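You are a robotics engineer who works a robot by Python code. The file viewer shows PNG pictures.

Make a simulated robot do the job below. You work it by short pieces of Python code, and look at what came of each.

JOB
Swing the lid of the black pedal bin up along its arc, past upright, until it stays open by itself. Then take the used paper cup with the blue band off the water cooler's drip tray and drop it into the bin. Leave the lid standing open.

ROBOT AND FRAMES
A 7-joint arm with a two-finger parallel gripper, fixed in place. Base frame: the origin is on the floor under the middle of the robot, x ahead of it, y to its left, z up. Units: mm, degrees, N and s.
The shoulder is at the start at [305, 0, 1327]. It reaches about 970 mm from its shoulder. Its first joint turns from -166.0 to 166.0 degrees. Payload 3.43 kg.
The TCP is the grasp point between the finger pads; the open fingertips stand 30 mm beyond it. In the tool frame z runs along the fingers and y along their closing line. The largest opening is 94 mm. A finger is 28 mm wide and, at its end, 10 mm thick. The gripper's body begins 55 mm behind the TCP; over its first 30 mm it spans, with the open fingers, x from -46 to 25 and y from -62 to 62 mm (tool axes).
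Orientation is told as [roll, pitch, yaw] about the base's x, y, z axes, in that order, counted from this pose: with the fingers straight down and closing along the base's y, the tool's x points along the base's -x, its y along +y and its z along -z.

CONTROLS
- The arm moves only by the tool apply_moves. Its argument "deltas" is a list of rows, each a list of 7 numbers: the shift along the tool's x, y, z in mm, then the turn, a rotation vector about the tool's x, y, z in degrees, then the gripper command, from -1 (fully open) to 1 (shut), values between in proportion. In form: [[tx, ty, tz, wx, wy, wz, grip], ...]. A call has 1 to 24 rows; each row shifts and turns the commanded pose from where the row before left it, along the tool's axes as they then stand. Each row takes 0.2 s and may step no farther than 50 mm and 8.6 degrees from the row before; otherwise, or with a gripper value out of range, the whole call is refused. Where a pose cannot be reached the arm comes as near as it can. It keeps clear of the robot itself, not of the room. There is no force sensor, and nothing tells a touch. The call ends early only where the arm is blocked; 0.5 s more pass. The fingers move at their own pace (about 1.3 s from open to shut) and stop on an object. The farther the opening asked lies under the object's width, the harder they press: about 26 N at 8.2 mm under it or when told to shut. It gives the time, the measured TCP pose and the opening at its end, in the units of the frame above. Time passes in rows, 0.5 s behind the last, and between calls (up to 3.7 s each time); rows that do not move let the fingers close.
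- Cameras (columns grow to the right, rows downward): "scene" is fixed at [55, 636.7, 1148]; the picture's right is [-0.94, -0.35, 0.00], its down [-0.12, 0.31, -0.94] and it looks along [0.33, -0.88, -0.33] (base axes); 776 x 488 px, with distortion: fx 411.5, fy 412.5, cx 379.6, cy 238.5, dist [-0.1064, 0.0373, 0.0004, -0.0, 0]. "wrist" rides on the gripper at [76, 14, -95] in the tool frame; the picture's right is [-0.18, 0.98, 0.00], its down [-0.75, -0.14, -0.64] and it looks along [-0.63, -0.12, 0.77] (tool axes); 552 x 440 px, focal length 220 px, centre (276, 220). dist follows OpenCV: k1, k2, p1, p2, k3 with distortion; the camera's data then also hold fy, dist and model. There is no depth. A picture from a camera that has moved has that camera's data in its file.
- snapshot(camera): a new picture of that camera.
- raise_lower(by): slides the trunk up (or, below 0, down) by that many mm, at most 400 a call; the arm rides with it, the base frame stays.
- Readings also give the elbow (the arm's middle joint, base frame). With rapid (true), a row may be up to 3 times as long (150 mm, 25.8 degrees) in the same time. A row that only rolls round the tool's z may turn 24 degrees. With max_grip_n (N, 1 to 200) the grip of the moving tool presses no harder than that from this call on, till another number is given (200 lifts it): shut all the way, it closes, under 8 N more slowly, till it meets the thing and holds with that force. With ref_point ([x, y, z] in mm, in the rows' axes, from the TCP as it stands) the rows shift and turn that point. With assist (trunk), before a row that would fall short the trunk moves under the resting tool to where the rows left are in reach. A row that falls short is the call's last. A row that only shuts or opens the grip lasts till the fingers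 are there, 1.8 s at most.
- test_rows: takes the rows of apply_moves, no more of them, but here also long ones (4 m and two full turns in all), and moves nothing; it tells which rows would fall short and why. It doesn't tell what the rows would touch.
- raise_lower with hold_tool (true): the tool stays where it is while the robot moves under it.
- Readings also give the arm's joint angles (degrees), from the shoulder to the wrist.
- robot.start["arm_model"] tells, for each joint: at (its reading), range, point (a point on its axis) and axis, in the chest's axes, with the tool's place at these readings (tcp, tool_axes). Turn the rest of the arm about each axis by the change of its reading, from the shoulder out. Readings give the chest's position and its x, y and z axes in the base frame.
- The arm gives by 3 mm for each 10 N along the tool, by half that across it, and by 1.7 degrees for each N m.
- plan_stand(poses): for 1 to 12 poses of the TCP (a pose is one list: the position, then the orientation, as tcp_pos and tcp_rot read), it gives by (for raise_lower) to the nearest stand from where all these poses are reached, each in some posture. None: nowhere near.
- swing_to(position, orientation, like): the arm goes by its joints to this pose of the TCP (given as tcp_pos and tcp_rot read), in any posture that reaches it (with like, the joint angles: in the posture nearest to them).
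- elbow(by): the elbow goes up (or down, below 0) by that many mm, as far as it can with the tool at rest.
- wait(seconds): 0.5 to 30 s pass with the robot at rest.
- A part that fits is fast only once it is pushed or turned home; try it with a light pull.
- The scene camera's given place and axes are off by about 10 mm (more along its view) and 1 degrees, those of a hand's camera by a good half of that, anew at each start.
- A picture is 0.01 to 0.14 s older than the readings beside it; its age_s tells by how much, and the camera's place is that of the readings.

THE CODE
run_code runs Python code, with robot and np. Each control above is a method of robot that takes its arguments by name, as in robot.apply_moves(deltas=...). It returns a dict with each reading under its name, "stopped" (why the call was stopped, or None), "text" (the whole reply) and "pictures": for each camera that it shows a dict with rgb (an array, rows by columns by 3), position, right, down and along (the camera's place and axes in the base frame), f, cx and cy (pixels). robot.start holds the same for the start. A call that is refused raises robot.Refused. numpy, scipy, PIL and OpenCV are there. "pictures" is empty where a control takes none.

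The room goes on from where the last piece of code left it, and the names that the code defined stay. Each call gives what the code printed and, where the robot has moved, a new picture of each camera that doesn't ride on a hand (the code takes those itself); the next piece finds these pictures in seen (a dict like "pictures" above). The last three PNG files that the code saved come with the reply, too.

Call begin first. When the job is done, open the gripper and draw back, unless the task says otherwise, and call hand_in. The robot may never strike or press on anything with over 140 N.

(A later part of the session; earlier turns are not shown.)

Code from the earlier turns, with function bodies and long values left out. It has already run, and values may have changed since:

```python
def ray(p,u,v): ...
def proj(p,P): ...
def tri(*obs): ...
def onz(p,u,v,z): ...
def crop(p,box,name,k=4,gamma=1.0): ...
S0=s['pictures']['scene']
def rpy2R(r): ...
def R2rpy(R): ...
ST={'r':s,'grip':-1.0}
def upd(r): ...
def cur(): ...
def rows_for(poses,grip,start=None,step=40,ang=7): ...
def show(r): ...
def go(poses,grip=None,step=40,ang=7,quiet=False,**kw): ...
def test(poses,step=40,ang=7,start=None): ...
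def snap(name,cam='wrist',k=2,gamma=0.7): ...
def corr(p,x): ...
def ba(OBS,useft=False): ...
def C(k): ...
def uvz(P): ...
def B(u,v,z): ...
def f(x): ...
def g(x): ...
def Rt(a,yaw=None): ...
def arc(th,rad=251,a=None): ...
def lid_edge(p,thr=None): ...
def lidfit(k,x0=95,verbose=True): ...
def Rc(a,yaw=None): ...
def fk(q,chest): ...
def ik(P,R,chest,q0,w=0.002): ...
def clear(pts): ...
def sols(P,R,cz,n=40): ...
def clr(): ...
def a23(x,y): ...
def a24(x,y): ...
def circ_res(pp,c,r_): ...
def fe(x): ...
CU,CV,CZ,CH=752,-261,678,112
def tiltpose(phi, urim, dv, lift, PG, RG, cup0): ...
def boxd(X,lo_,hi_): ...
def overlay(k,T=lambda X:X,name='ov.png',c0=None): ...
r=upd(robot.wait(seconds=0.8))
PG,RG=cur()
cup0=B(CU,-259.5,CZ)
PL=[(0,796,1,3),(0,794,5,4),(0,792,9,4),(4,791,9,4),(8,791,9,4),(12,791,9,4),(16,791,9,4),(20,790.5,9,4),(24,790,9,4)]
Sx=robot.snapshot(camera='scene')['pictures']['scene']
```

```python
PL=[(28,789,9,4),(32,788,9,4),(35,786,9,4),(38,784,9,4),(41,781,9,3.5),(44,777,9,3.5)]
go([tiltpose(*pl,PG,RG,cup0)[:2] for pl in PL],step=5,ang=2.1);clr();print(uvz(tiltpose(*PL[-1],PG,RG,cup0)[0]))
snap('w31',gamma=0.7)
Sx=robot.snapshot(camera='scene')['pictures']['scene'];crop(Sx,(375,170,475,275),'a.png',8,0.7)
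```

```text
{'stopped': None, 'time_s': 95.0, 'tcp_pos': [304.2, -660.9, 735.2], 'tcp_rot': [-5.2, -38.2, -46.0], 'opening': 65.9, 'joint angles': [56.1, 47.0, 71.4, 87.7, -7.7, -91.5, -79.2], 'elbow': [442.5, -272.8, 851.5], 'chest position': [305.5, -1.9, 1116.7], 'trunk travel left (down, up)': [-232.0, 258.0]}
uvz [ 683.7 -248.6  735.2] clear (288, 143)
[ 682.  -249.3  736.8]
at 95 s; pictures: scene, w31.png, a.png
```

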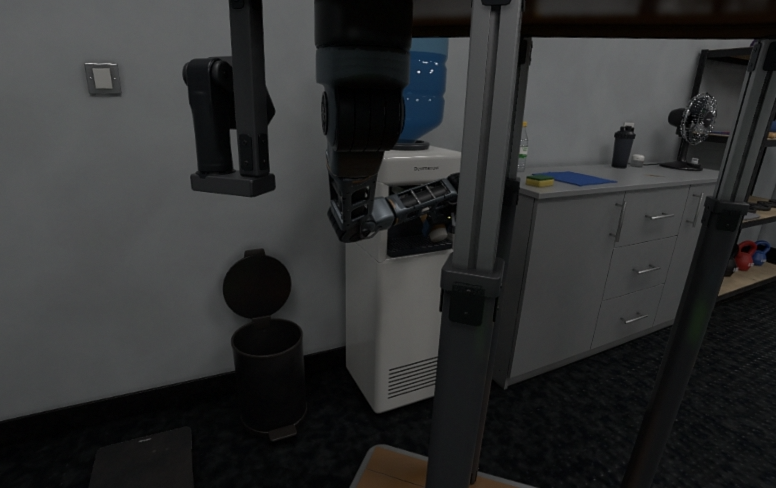

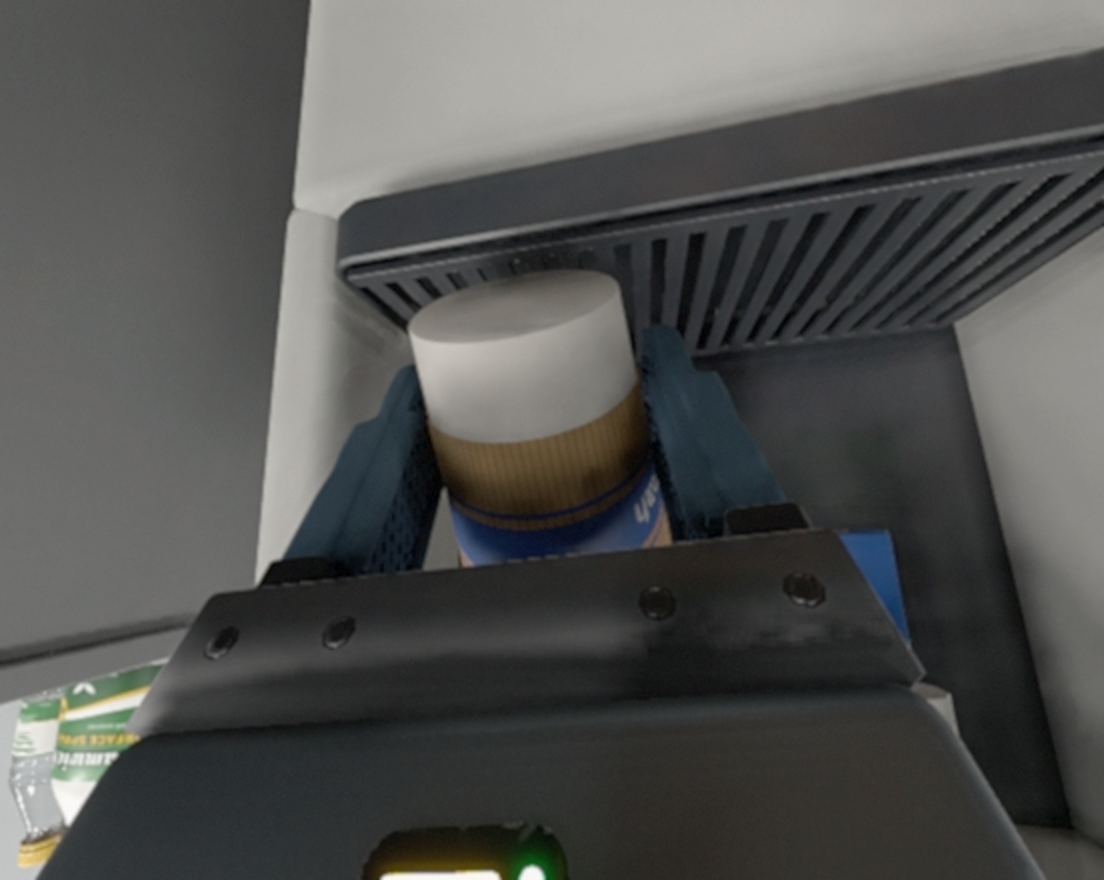

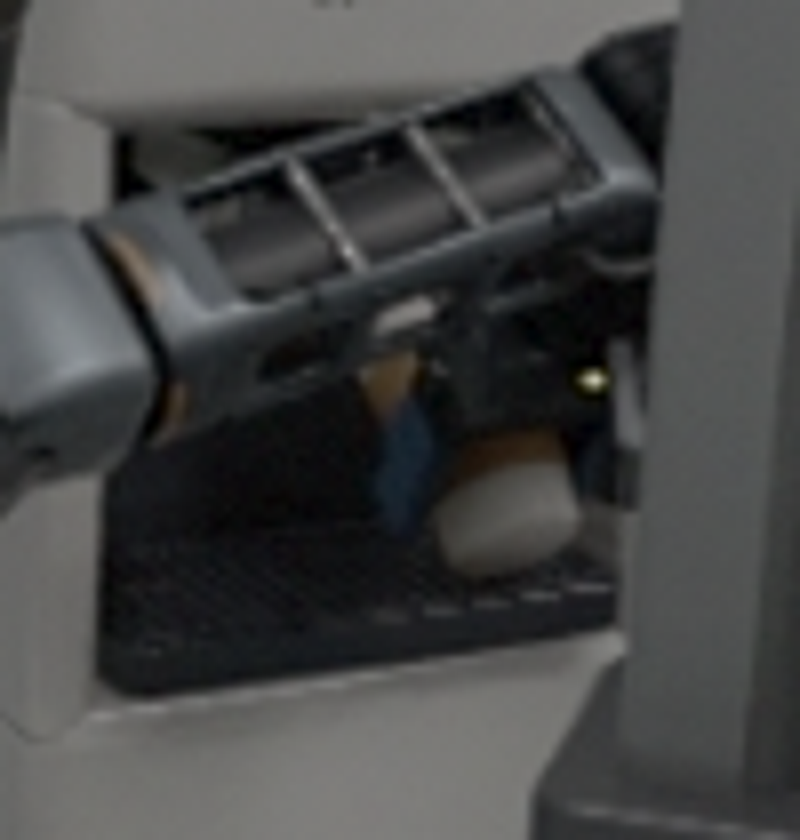

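```python
go([tiltpose(44,u,9,3.5,PG,RG,cup0)[:2] for u in (765,755,745)],step=4);clr();snap('w32',gamma=0.7)
go([tiltpose(44,u,9,3.5,PG,RG,cup0)[:2] for u in (650,)],step=15);clr();snap('w33',gamma=0.7)
Sx=robot.snapshot(camera='scene')['pictures']['scene'];crop(Sx,(375,170,475,275),'a.png',8,0.7)
```

```text
{'stopped': None, 'time_s': 97.4, 'tcp_pos': [280.0, -636.7, 737.7], 'tcp_rot': [-5.2, -38.2, -46.0], 'opening': 65.9, 'joint angles': [56.4, 44.9, 72.4, 92.3, -5.7, -95.4, -80.8], 'elbow': [438.3, -264.6, 838.6], 'chest position': [305.5, -1.8, 1116.8], 'trunk travel left (down, up)': [-232.0, 258.0]}
uvz [ 649.5 -248.8  737.7] clear (264, 178)
{'stopped': None, 'time_s': 99.2, 'tcp_pos': [211.9, -569.3, 736.4], 'tcp_rot': [-4.8, -38.3, -46.2], 'opening': 65.9, 'joint angles': [59.0, 40.4, 76.0, 101.6, -1.0, -105.1, -86.1], 'elbow': [412.5, -247.4, 815.1], 'chest position': [305.5, -1.7, 1117.1], 'trunk travel left (down, up)': [-232.0, 258.0]}
uvz [ 553.7 -249.8  736.4] clear (193, 249)
at 99 s; pictures: scene, w32.png, w33.png, a.png
```

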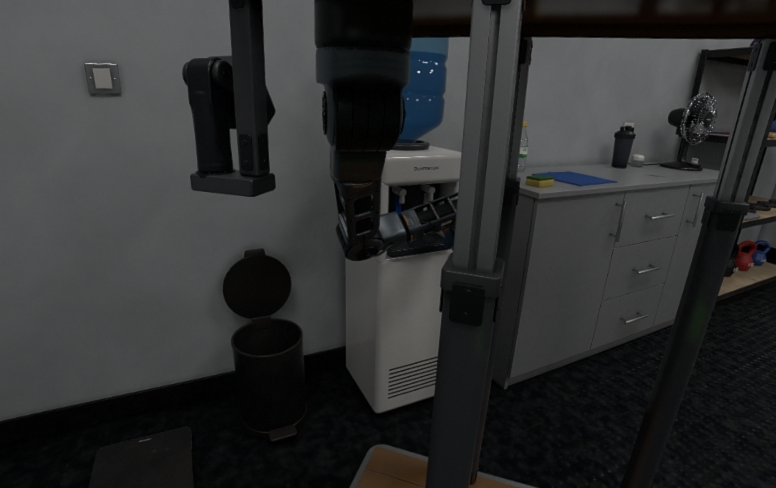

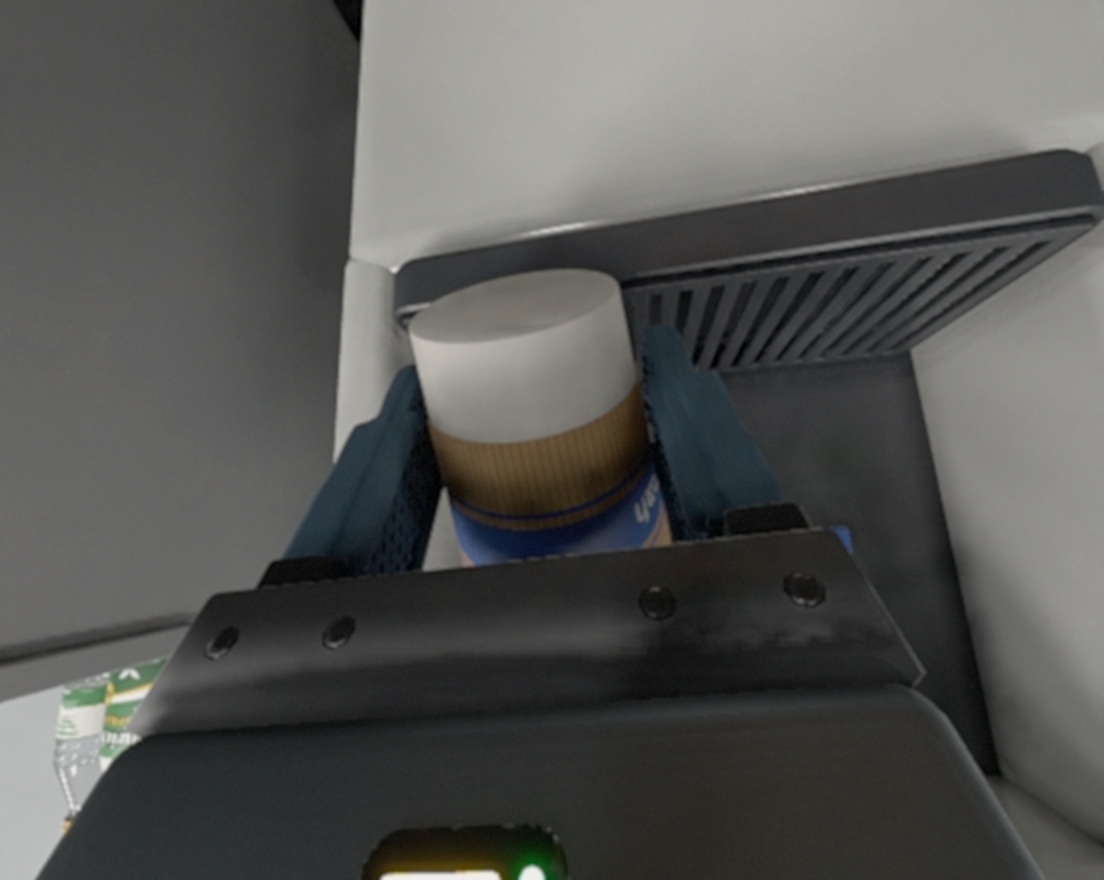

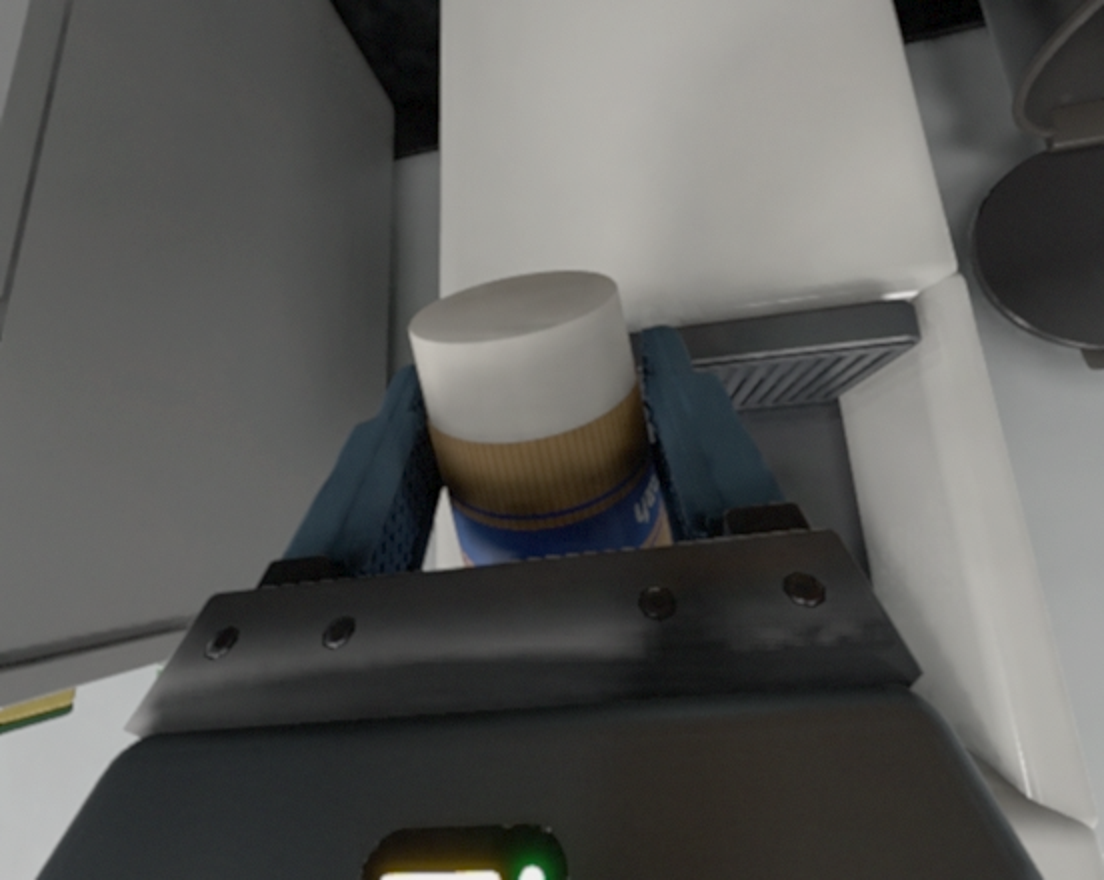

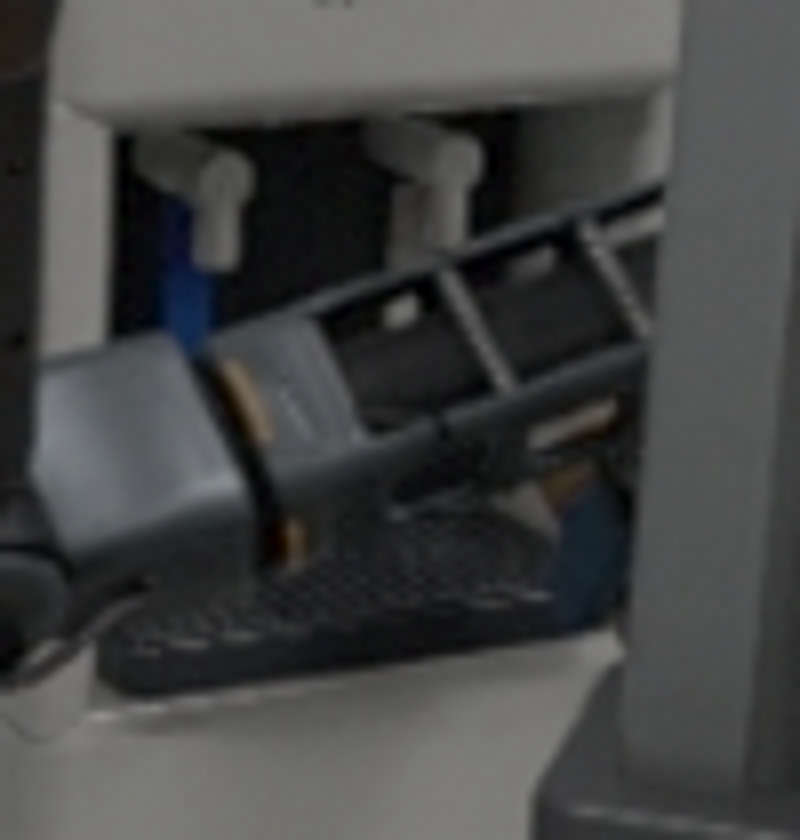

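```python
path=[(B(565,-150,725),Rt(32,-66)),(B(575,40,680),Rt(32,-66)),(B(640,220,620),Rt(35,-60))]
r=test(path,step=400,ang=90)
if 'every row' in r['text']:
    for w in path:
        go([w],step=25,ang=4);clr()
    snap('w34')
```

```text
3 every row is in reach
{'stopped': None, 'time_s': 101.0, 'tcp_pos': [291.4, -508.5, 724.7], 'tcp_rot': [-0.1, -57.8, -66.0], 'opening': 65.9, 'joint angles': [27.3, 42.1, 109.9, 118.6, 17.8, -90.3, -79.7], 'elbow': [519.8, -151.0, 811.6], 'chest position': [305.6, -1.5, 1117.0], 'trunk travel left (down, up)': [-232.0, 258.0]}
uvz [ 566.4 -150.5  724.7] clear (156, 281)
{'stopped': None, 'time_s': 103.5, 'tcp_pos': [433.4, -380.2, 680.3], 'tcp_rot': [-0.4, -58.2, -65.7], 'opening': 65.9, 'joint angles': [-4.1, 57.9, 138.7, 129.1, 24.9, -75.5, -92.1], 'elbow': [632.0, -3.0, 880.3], 'chest position': [307.2, 0.9, 1116.1], 'trunk travel left (down, up)': [-232.0, 258.0]}
uvz [575.1  40.6 680.3] clear (264, 322)
{'stopped': None, 'time_s': 105.7, 'tcp_pos': [605.8, -300.2, 620.0], 'tcp_rot': [0.3, -54.9, -60.3], 'opening': 65.9, 'joint angles': [-21.2, 68.9, 143.4, 117.7, 27.2, -51.4, -102.1], 'elbow': [654.2, 107.4, 940.0], 'chest position': [307.4, 1.1, 1115.7], 'trunk travel left (down, up)': [-232.0, 258.0]}
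uvz [639.5 219.4 620. ] clear (325, 377)
at 106 s; pictures: scene, w34.png
```

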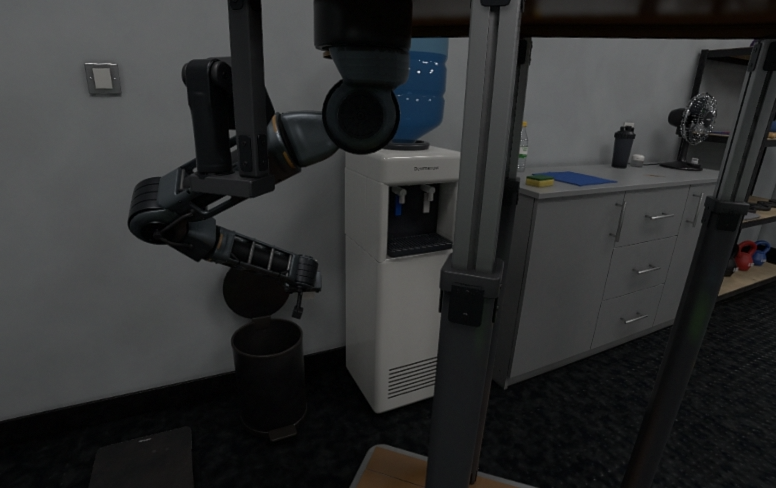

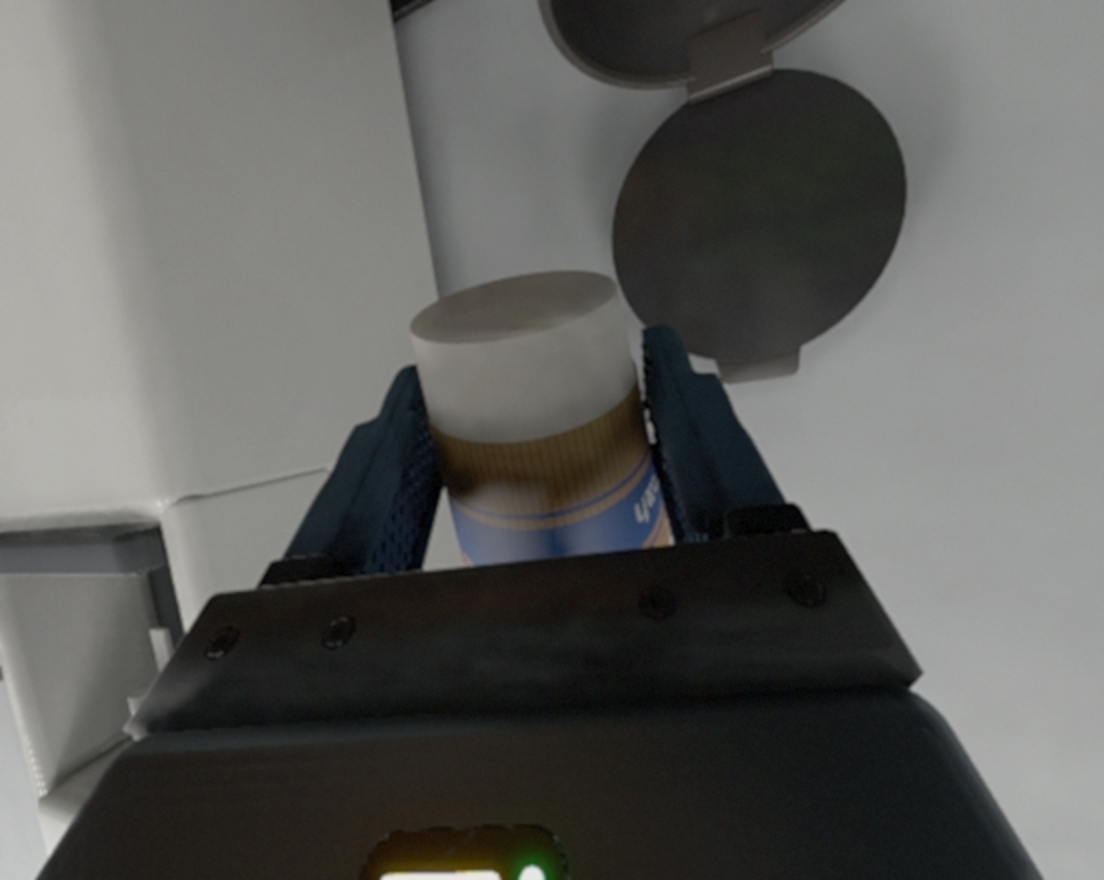

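```python
r=upd(robot.raise_lower(by=-110));clr()
RD=Rt(45,-48)
path=[(B(740,295,500),RD),(B(838,305,480),RD),(B(838,305,400),RD)]
r=test(path,step=400,ang=90)
if 'every row' in r['text']:
    go(path[:2],step=25,ang=4);clr();snap('w35')
```

```text
uvz [640.1 219.5 512.4] clear (324, 375)
3 every row is in reach
{'stopped': None, 'time_s': 110.2, 'tcp_pos': [804.8, -381.2, 477.4], 'tcp_rot': [0.3, -44.8, -48.4], 'opening': 65.9, 'joint angles': [-3.3, 72.9, 130.4, 83.6, -6.4, -33.0, -97.6], 'elbow': [684.9, -8.5, 863.0], 'chest position': [305.4, -0.9, 1004.7], 'trunk travel left (down, up)': [-122.0, 368.0]}
uvz [837.  303.9 477.4] clear (323, 349)
at 110 s; pictures: scene, w35.png
```

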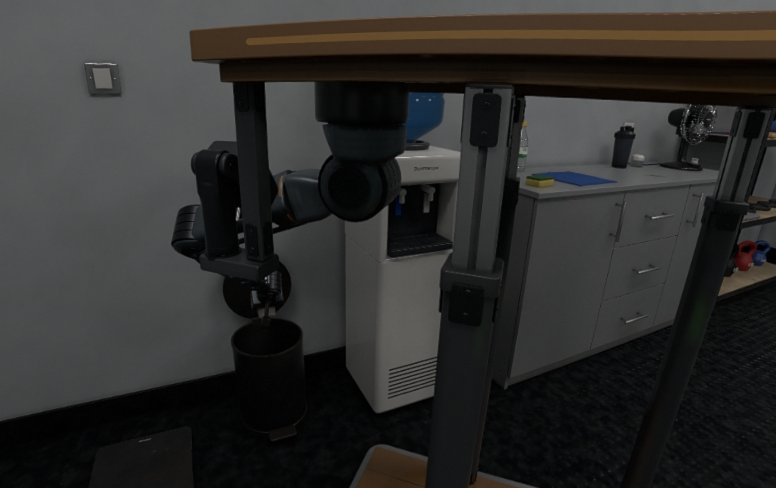

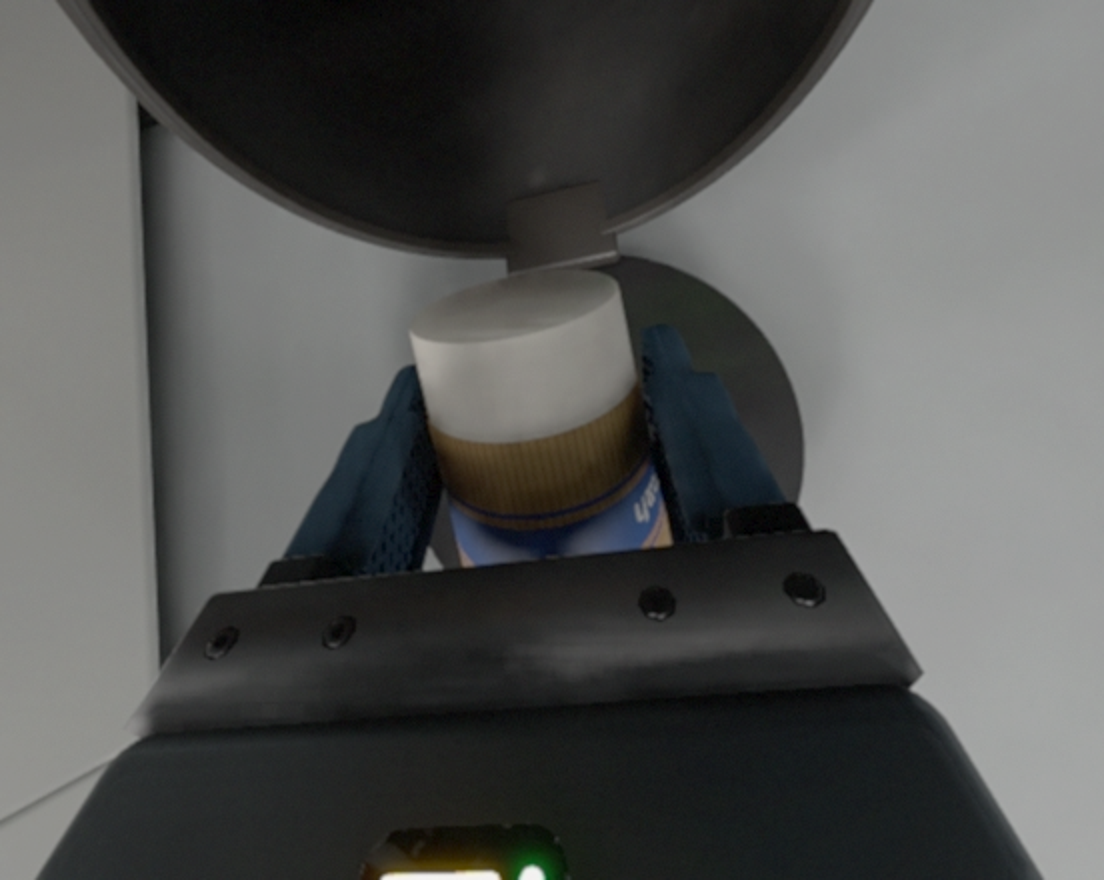

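```python
go([(B(838,305,392),RD)],step=15);clr();snap('w36')
r=upd(robot.apply_moves(deltas=[[0,0,0,0,0,0,-1.0]]));ST['grip']=-1.0
r=upd(robot.wait(seconds=1.5));show(r);snap('w37')
```

```text
{'stopped': None, 'time_s': 111.9, 'tcp_pos': [804.9, -379.7, 392.4], 'tcp_rot': [-0.2, -45.2, -48.1], 'opening': 65.9, 'joint angles': [-0.8, 61.2, 128.2, 67.4, 3.1, -25.8, -99.6], 'elbow': [647.5, -25.4, 794.2], 'chest position': [306.7, 0.1, 1007.0], 'trunk travel left (down, up)': [-122.0, 368.0]}
uvz [836.1 305.  392.4] clear (324, 353)
{'stopped': None, 'time_s': 114.3, 'tcp_pos': [806.0, -381.9, 391.4], 'tcp_rot': [-0.2, -45.2, -48.1], 'opening': 93.9, 'joint angles': [-0.7, 61.1, 128.1, 67.2, 3.0, -25.7, -99.6], 'elbow': [644.1, -27.6, 791.8], 'chest position': [306.7, 0.0, 1006.9], 'trunk travel left (down, up)': [-122.0, 368.0]}
at 114 s; pictures: scene, w36.png, w37.png
```

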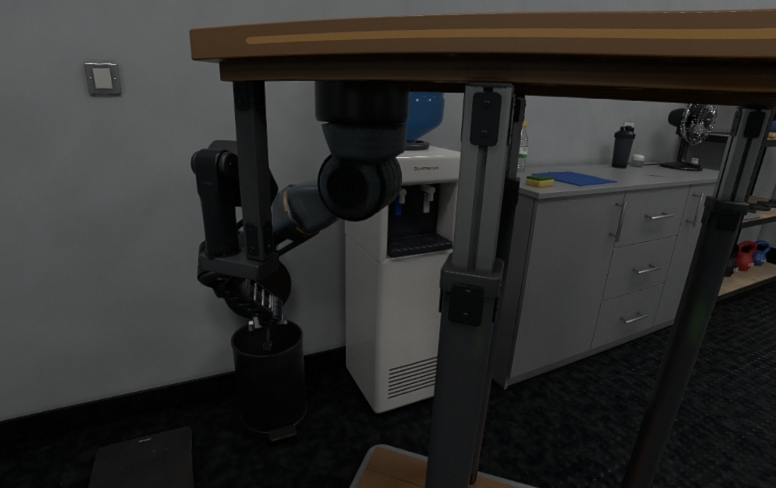

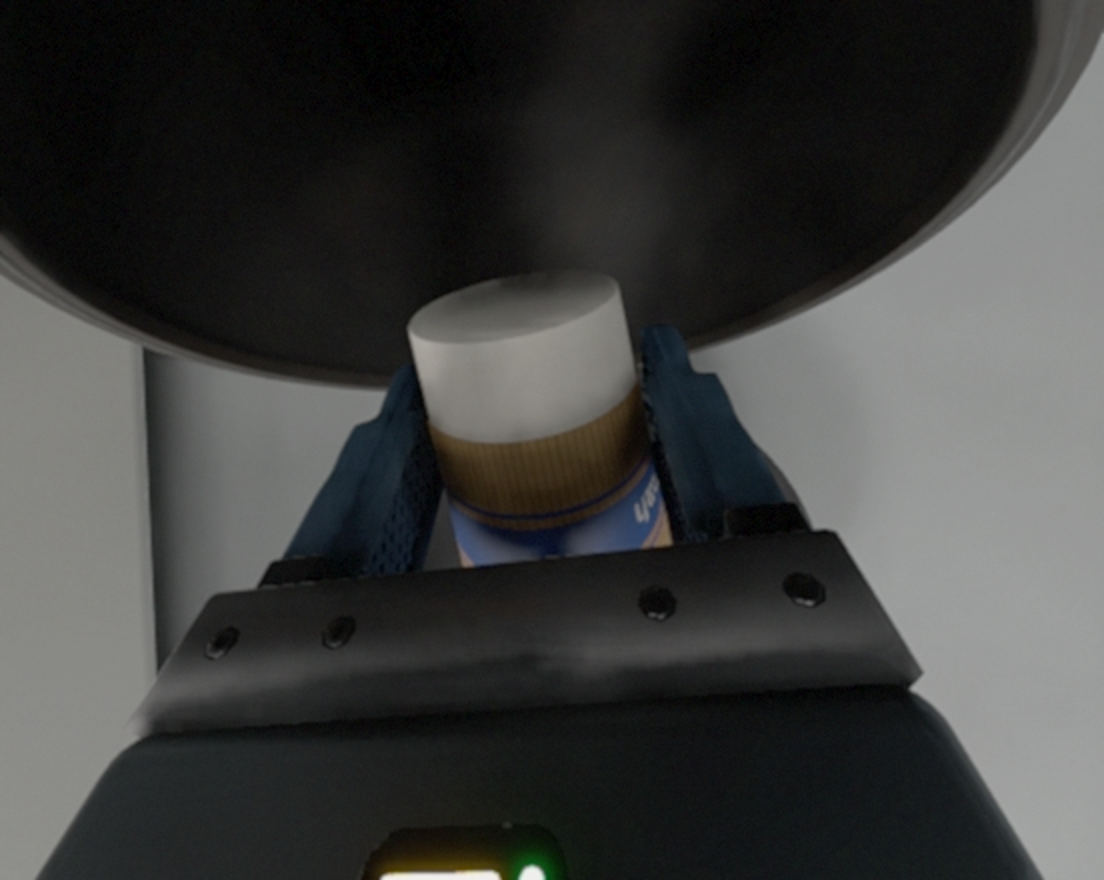

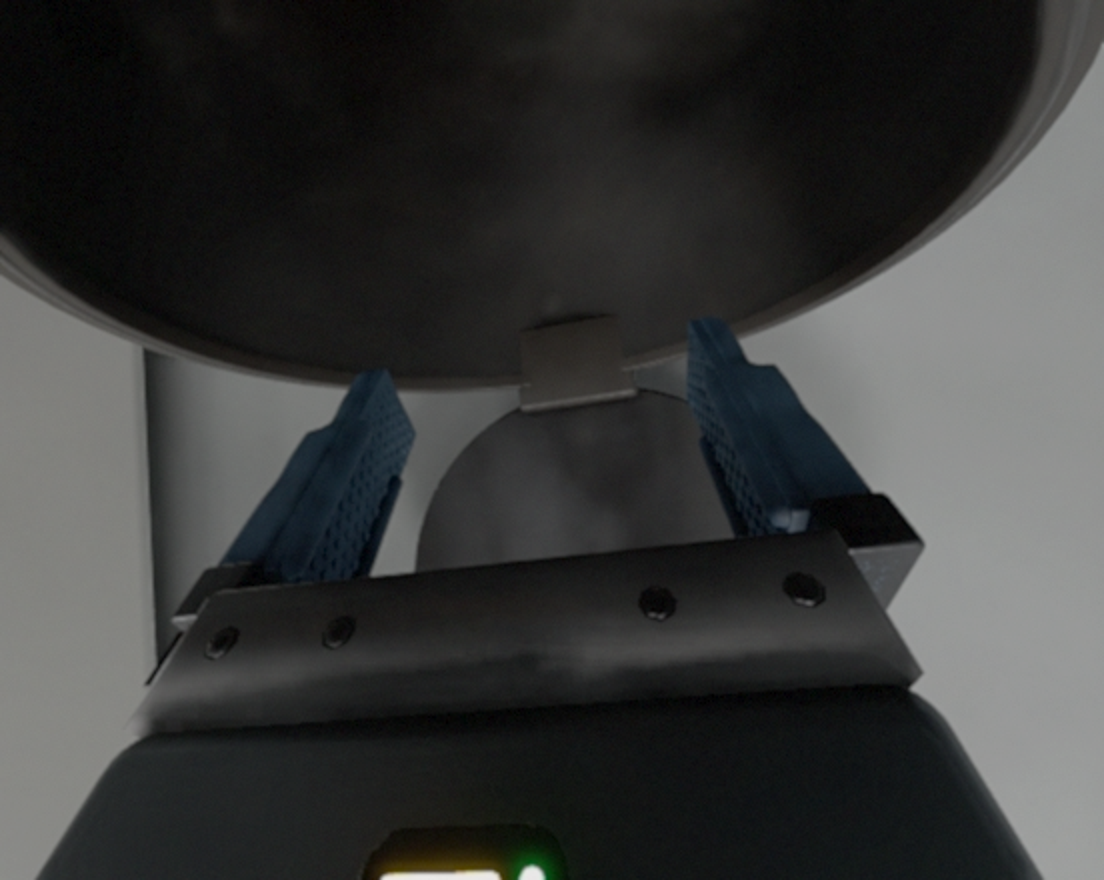

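```python
path=[(B(820,305,500),RD),(B(850,305,560),Rt(85,-48))]
r=test(path,step=400,ang=90)
if 'every row' in r['text']:
    go(path,step=25,ang=5);clr();snap('w38',gamma=0.6)
```

```text
2 every row is in reach
{'stopped': None, 'time_s': 117.5, 'tcp_pos': [815.8, -389.3, 559.3], 'tcp_rot': [-0.2, -4.7, -47.7], 'opening': 93.9, 'joint angles': [8.2, 85.5, 122.9, 69.5, -95.2, -53.5, -30.5], 'elbow': [697.1, -88.3, 951.5], 'chest position': [306.7, 0.1, 1005.4], 'trunk travel left (down, up)': [-122.0, 368.0]}
uvz [850.5 306.  559.3] clear (324, 347)
at 117 s; pictures: scene, w38.png
```

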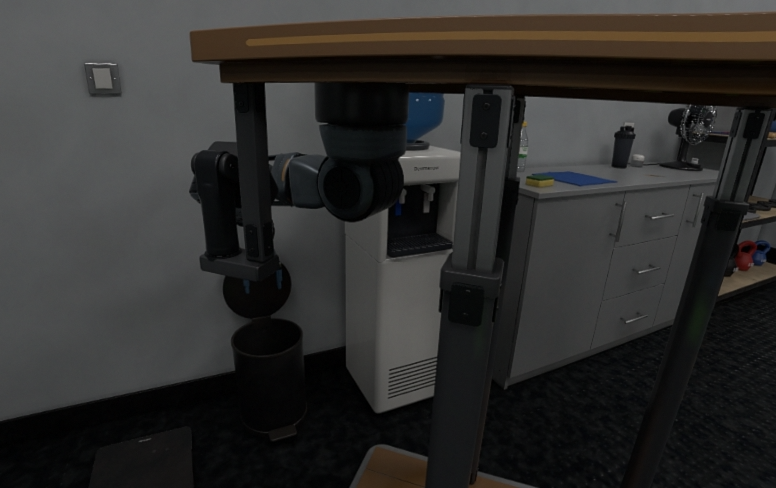

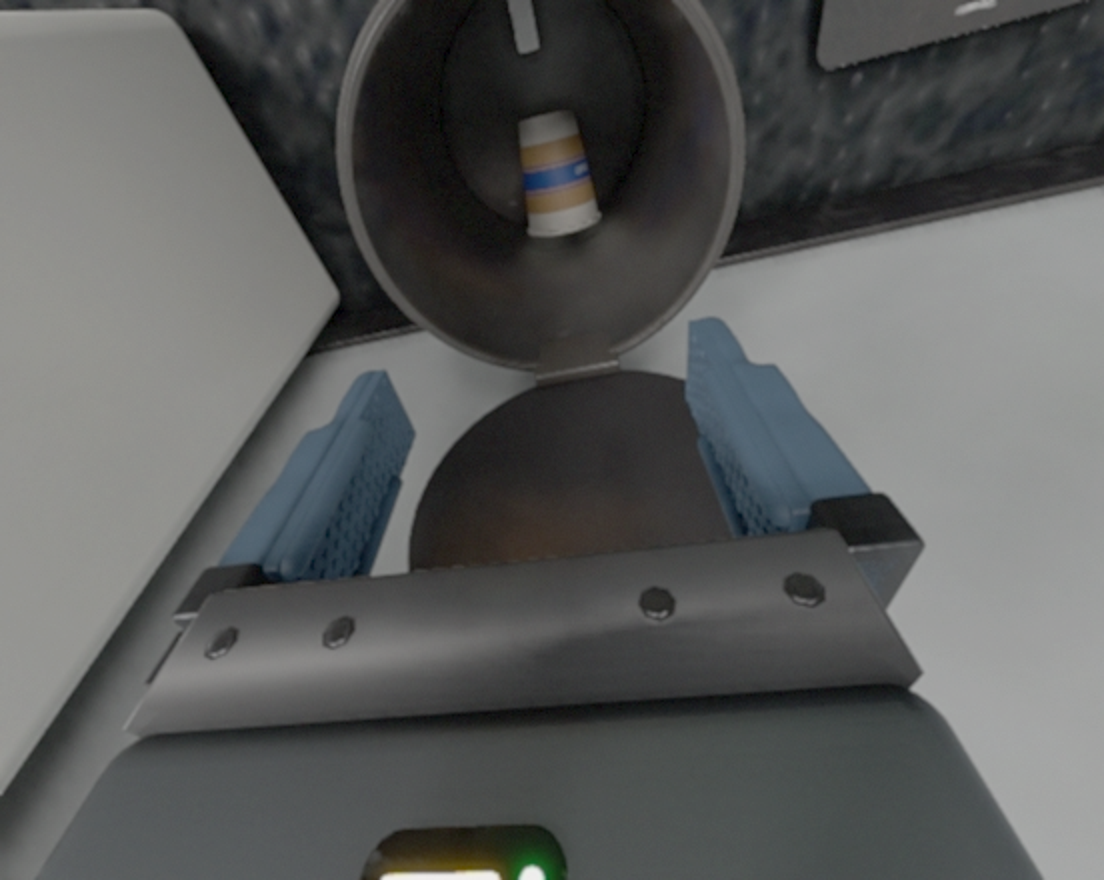

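```python
path=[(B(680,290,600),Rt(65,-52))]
r=test(path,step=400,ang=90)
if 'every row' in r['text']:
    go(path,step=25,ang=5);clr()
r=upd(robot.raise_lower(by=200));clr()
upd(robot.wait(seconds=3));snap('w39',gamma=0.6)
S2=robot.snapshot(camera='scene')['pictures']['scene']
a=np.hstack([S0['rgb'][130:470,190:480],S2['rgb'][130:470,190:480]])
crop({'rgb':a},(0,0,580,340),'a.png',2,0.55)
```

```text
1 every row is in reach
{'stopped': None, 'time_s': 119.5, 'tcp_pos': [684.9, -279.4, 600.5], 'tcp_rot': [0.2, -25.0, -51.9], 'opening': 93.9, 'joint angles': [-16.7, 88.3, 126.2, 120.3, -40.1, -50.2, -74.3], 'elbow': [699.8, 85.9, 977.5], 'chest position': [307.2, 0.5, 1009.9], 'trunk travel left (down, up)': [-122.0, 368.0]}
uvz [680.4 290.3 600.5] clear (325, 356)
uvz [680.5 290.6 799.1] clear (323, 355)
at 125 s; pictures: scene, w39.png, a.png
```

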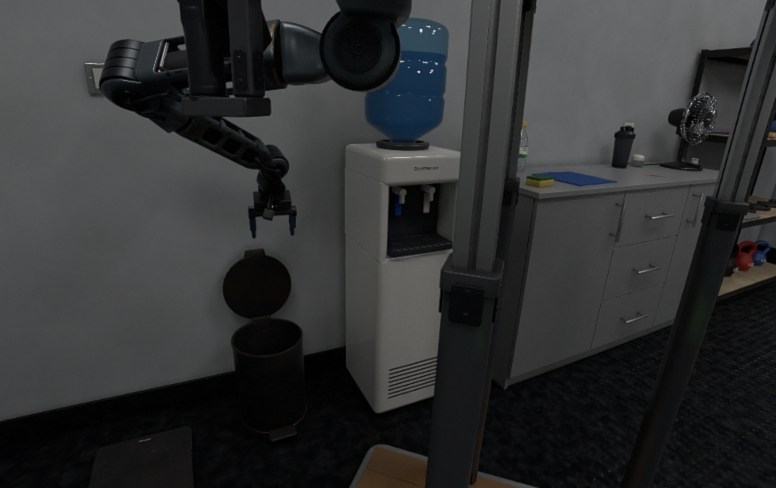

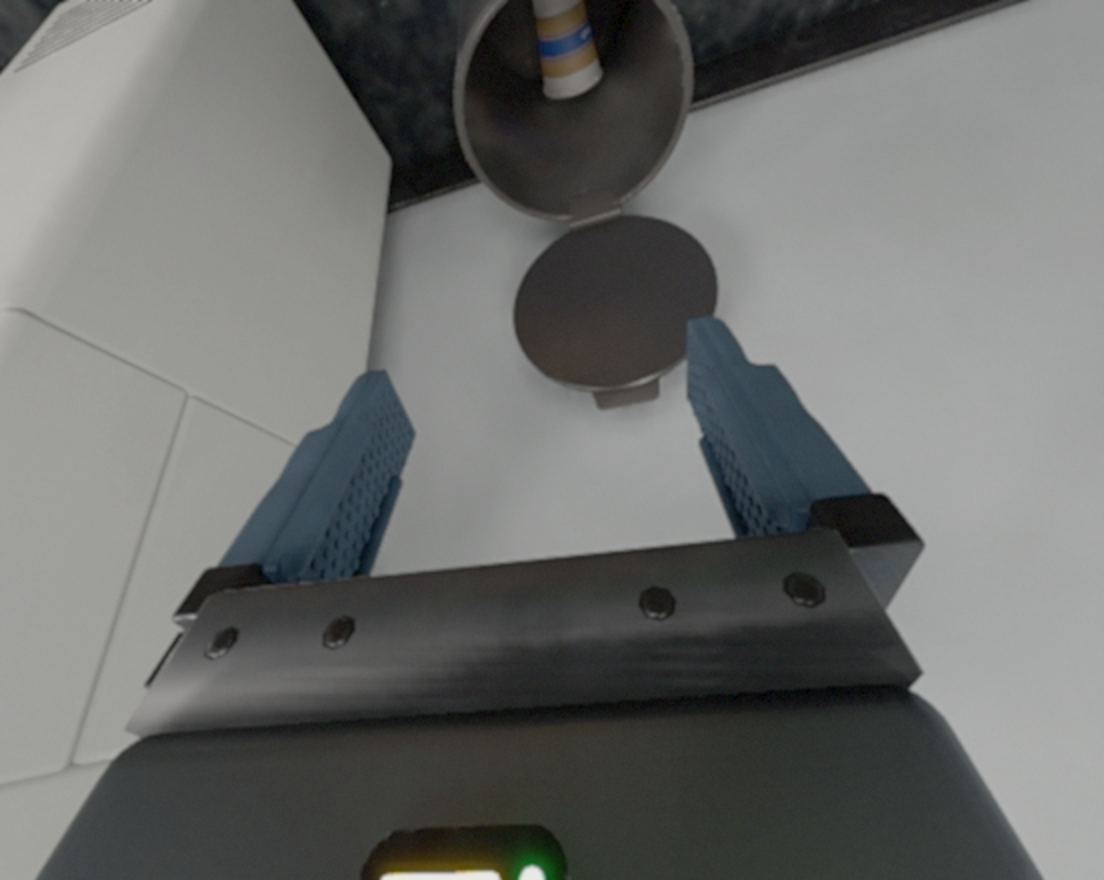

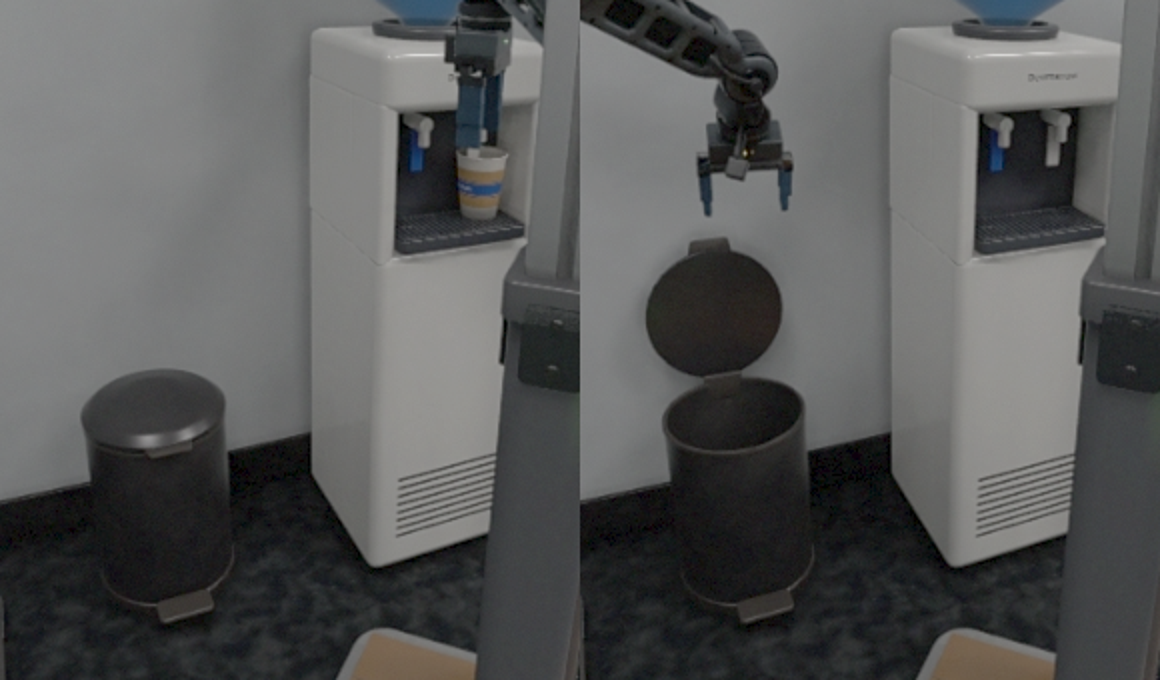

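Request:
hand_in()

```text
Handed in.
```

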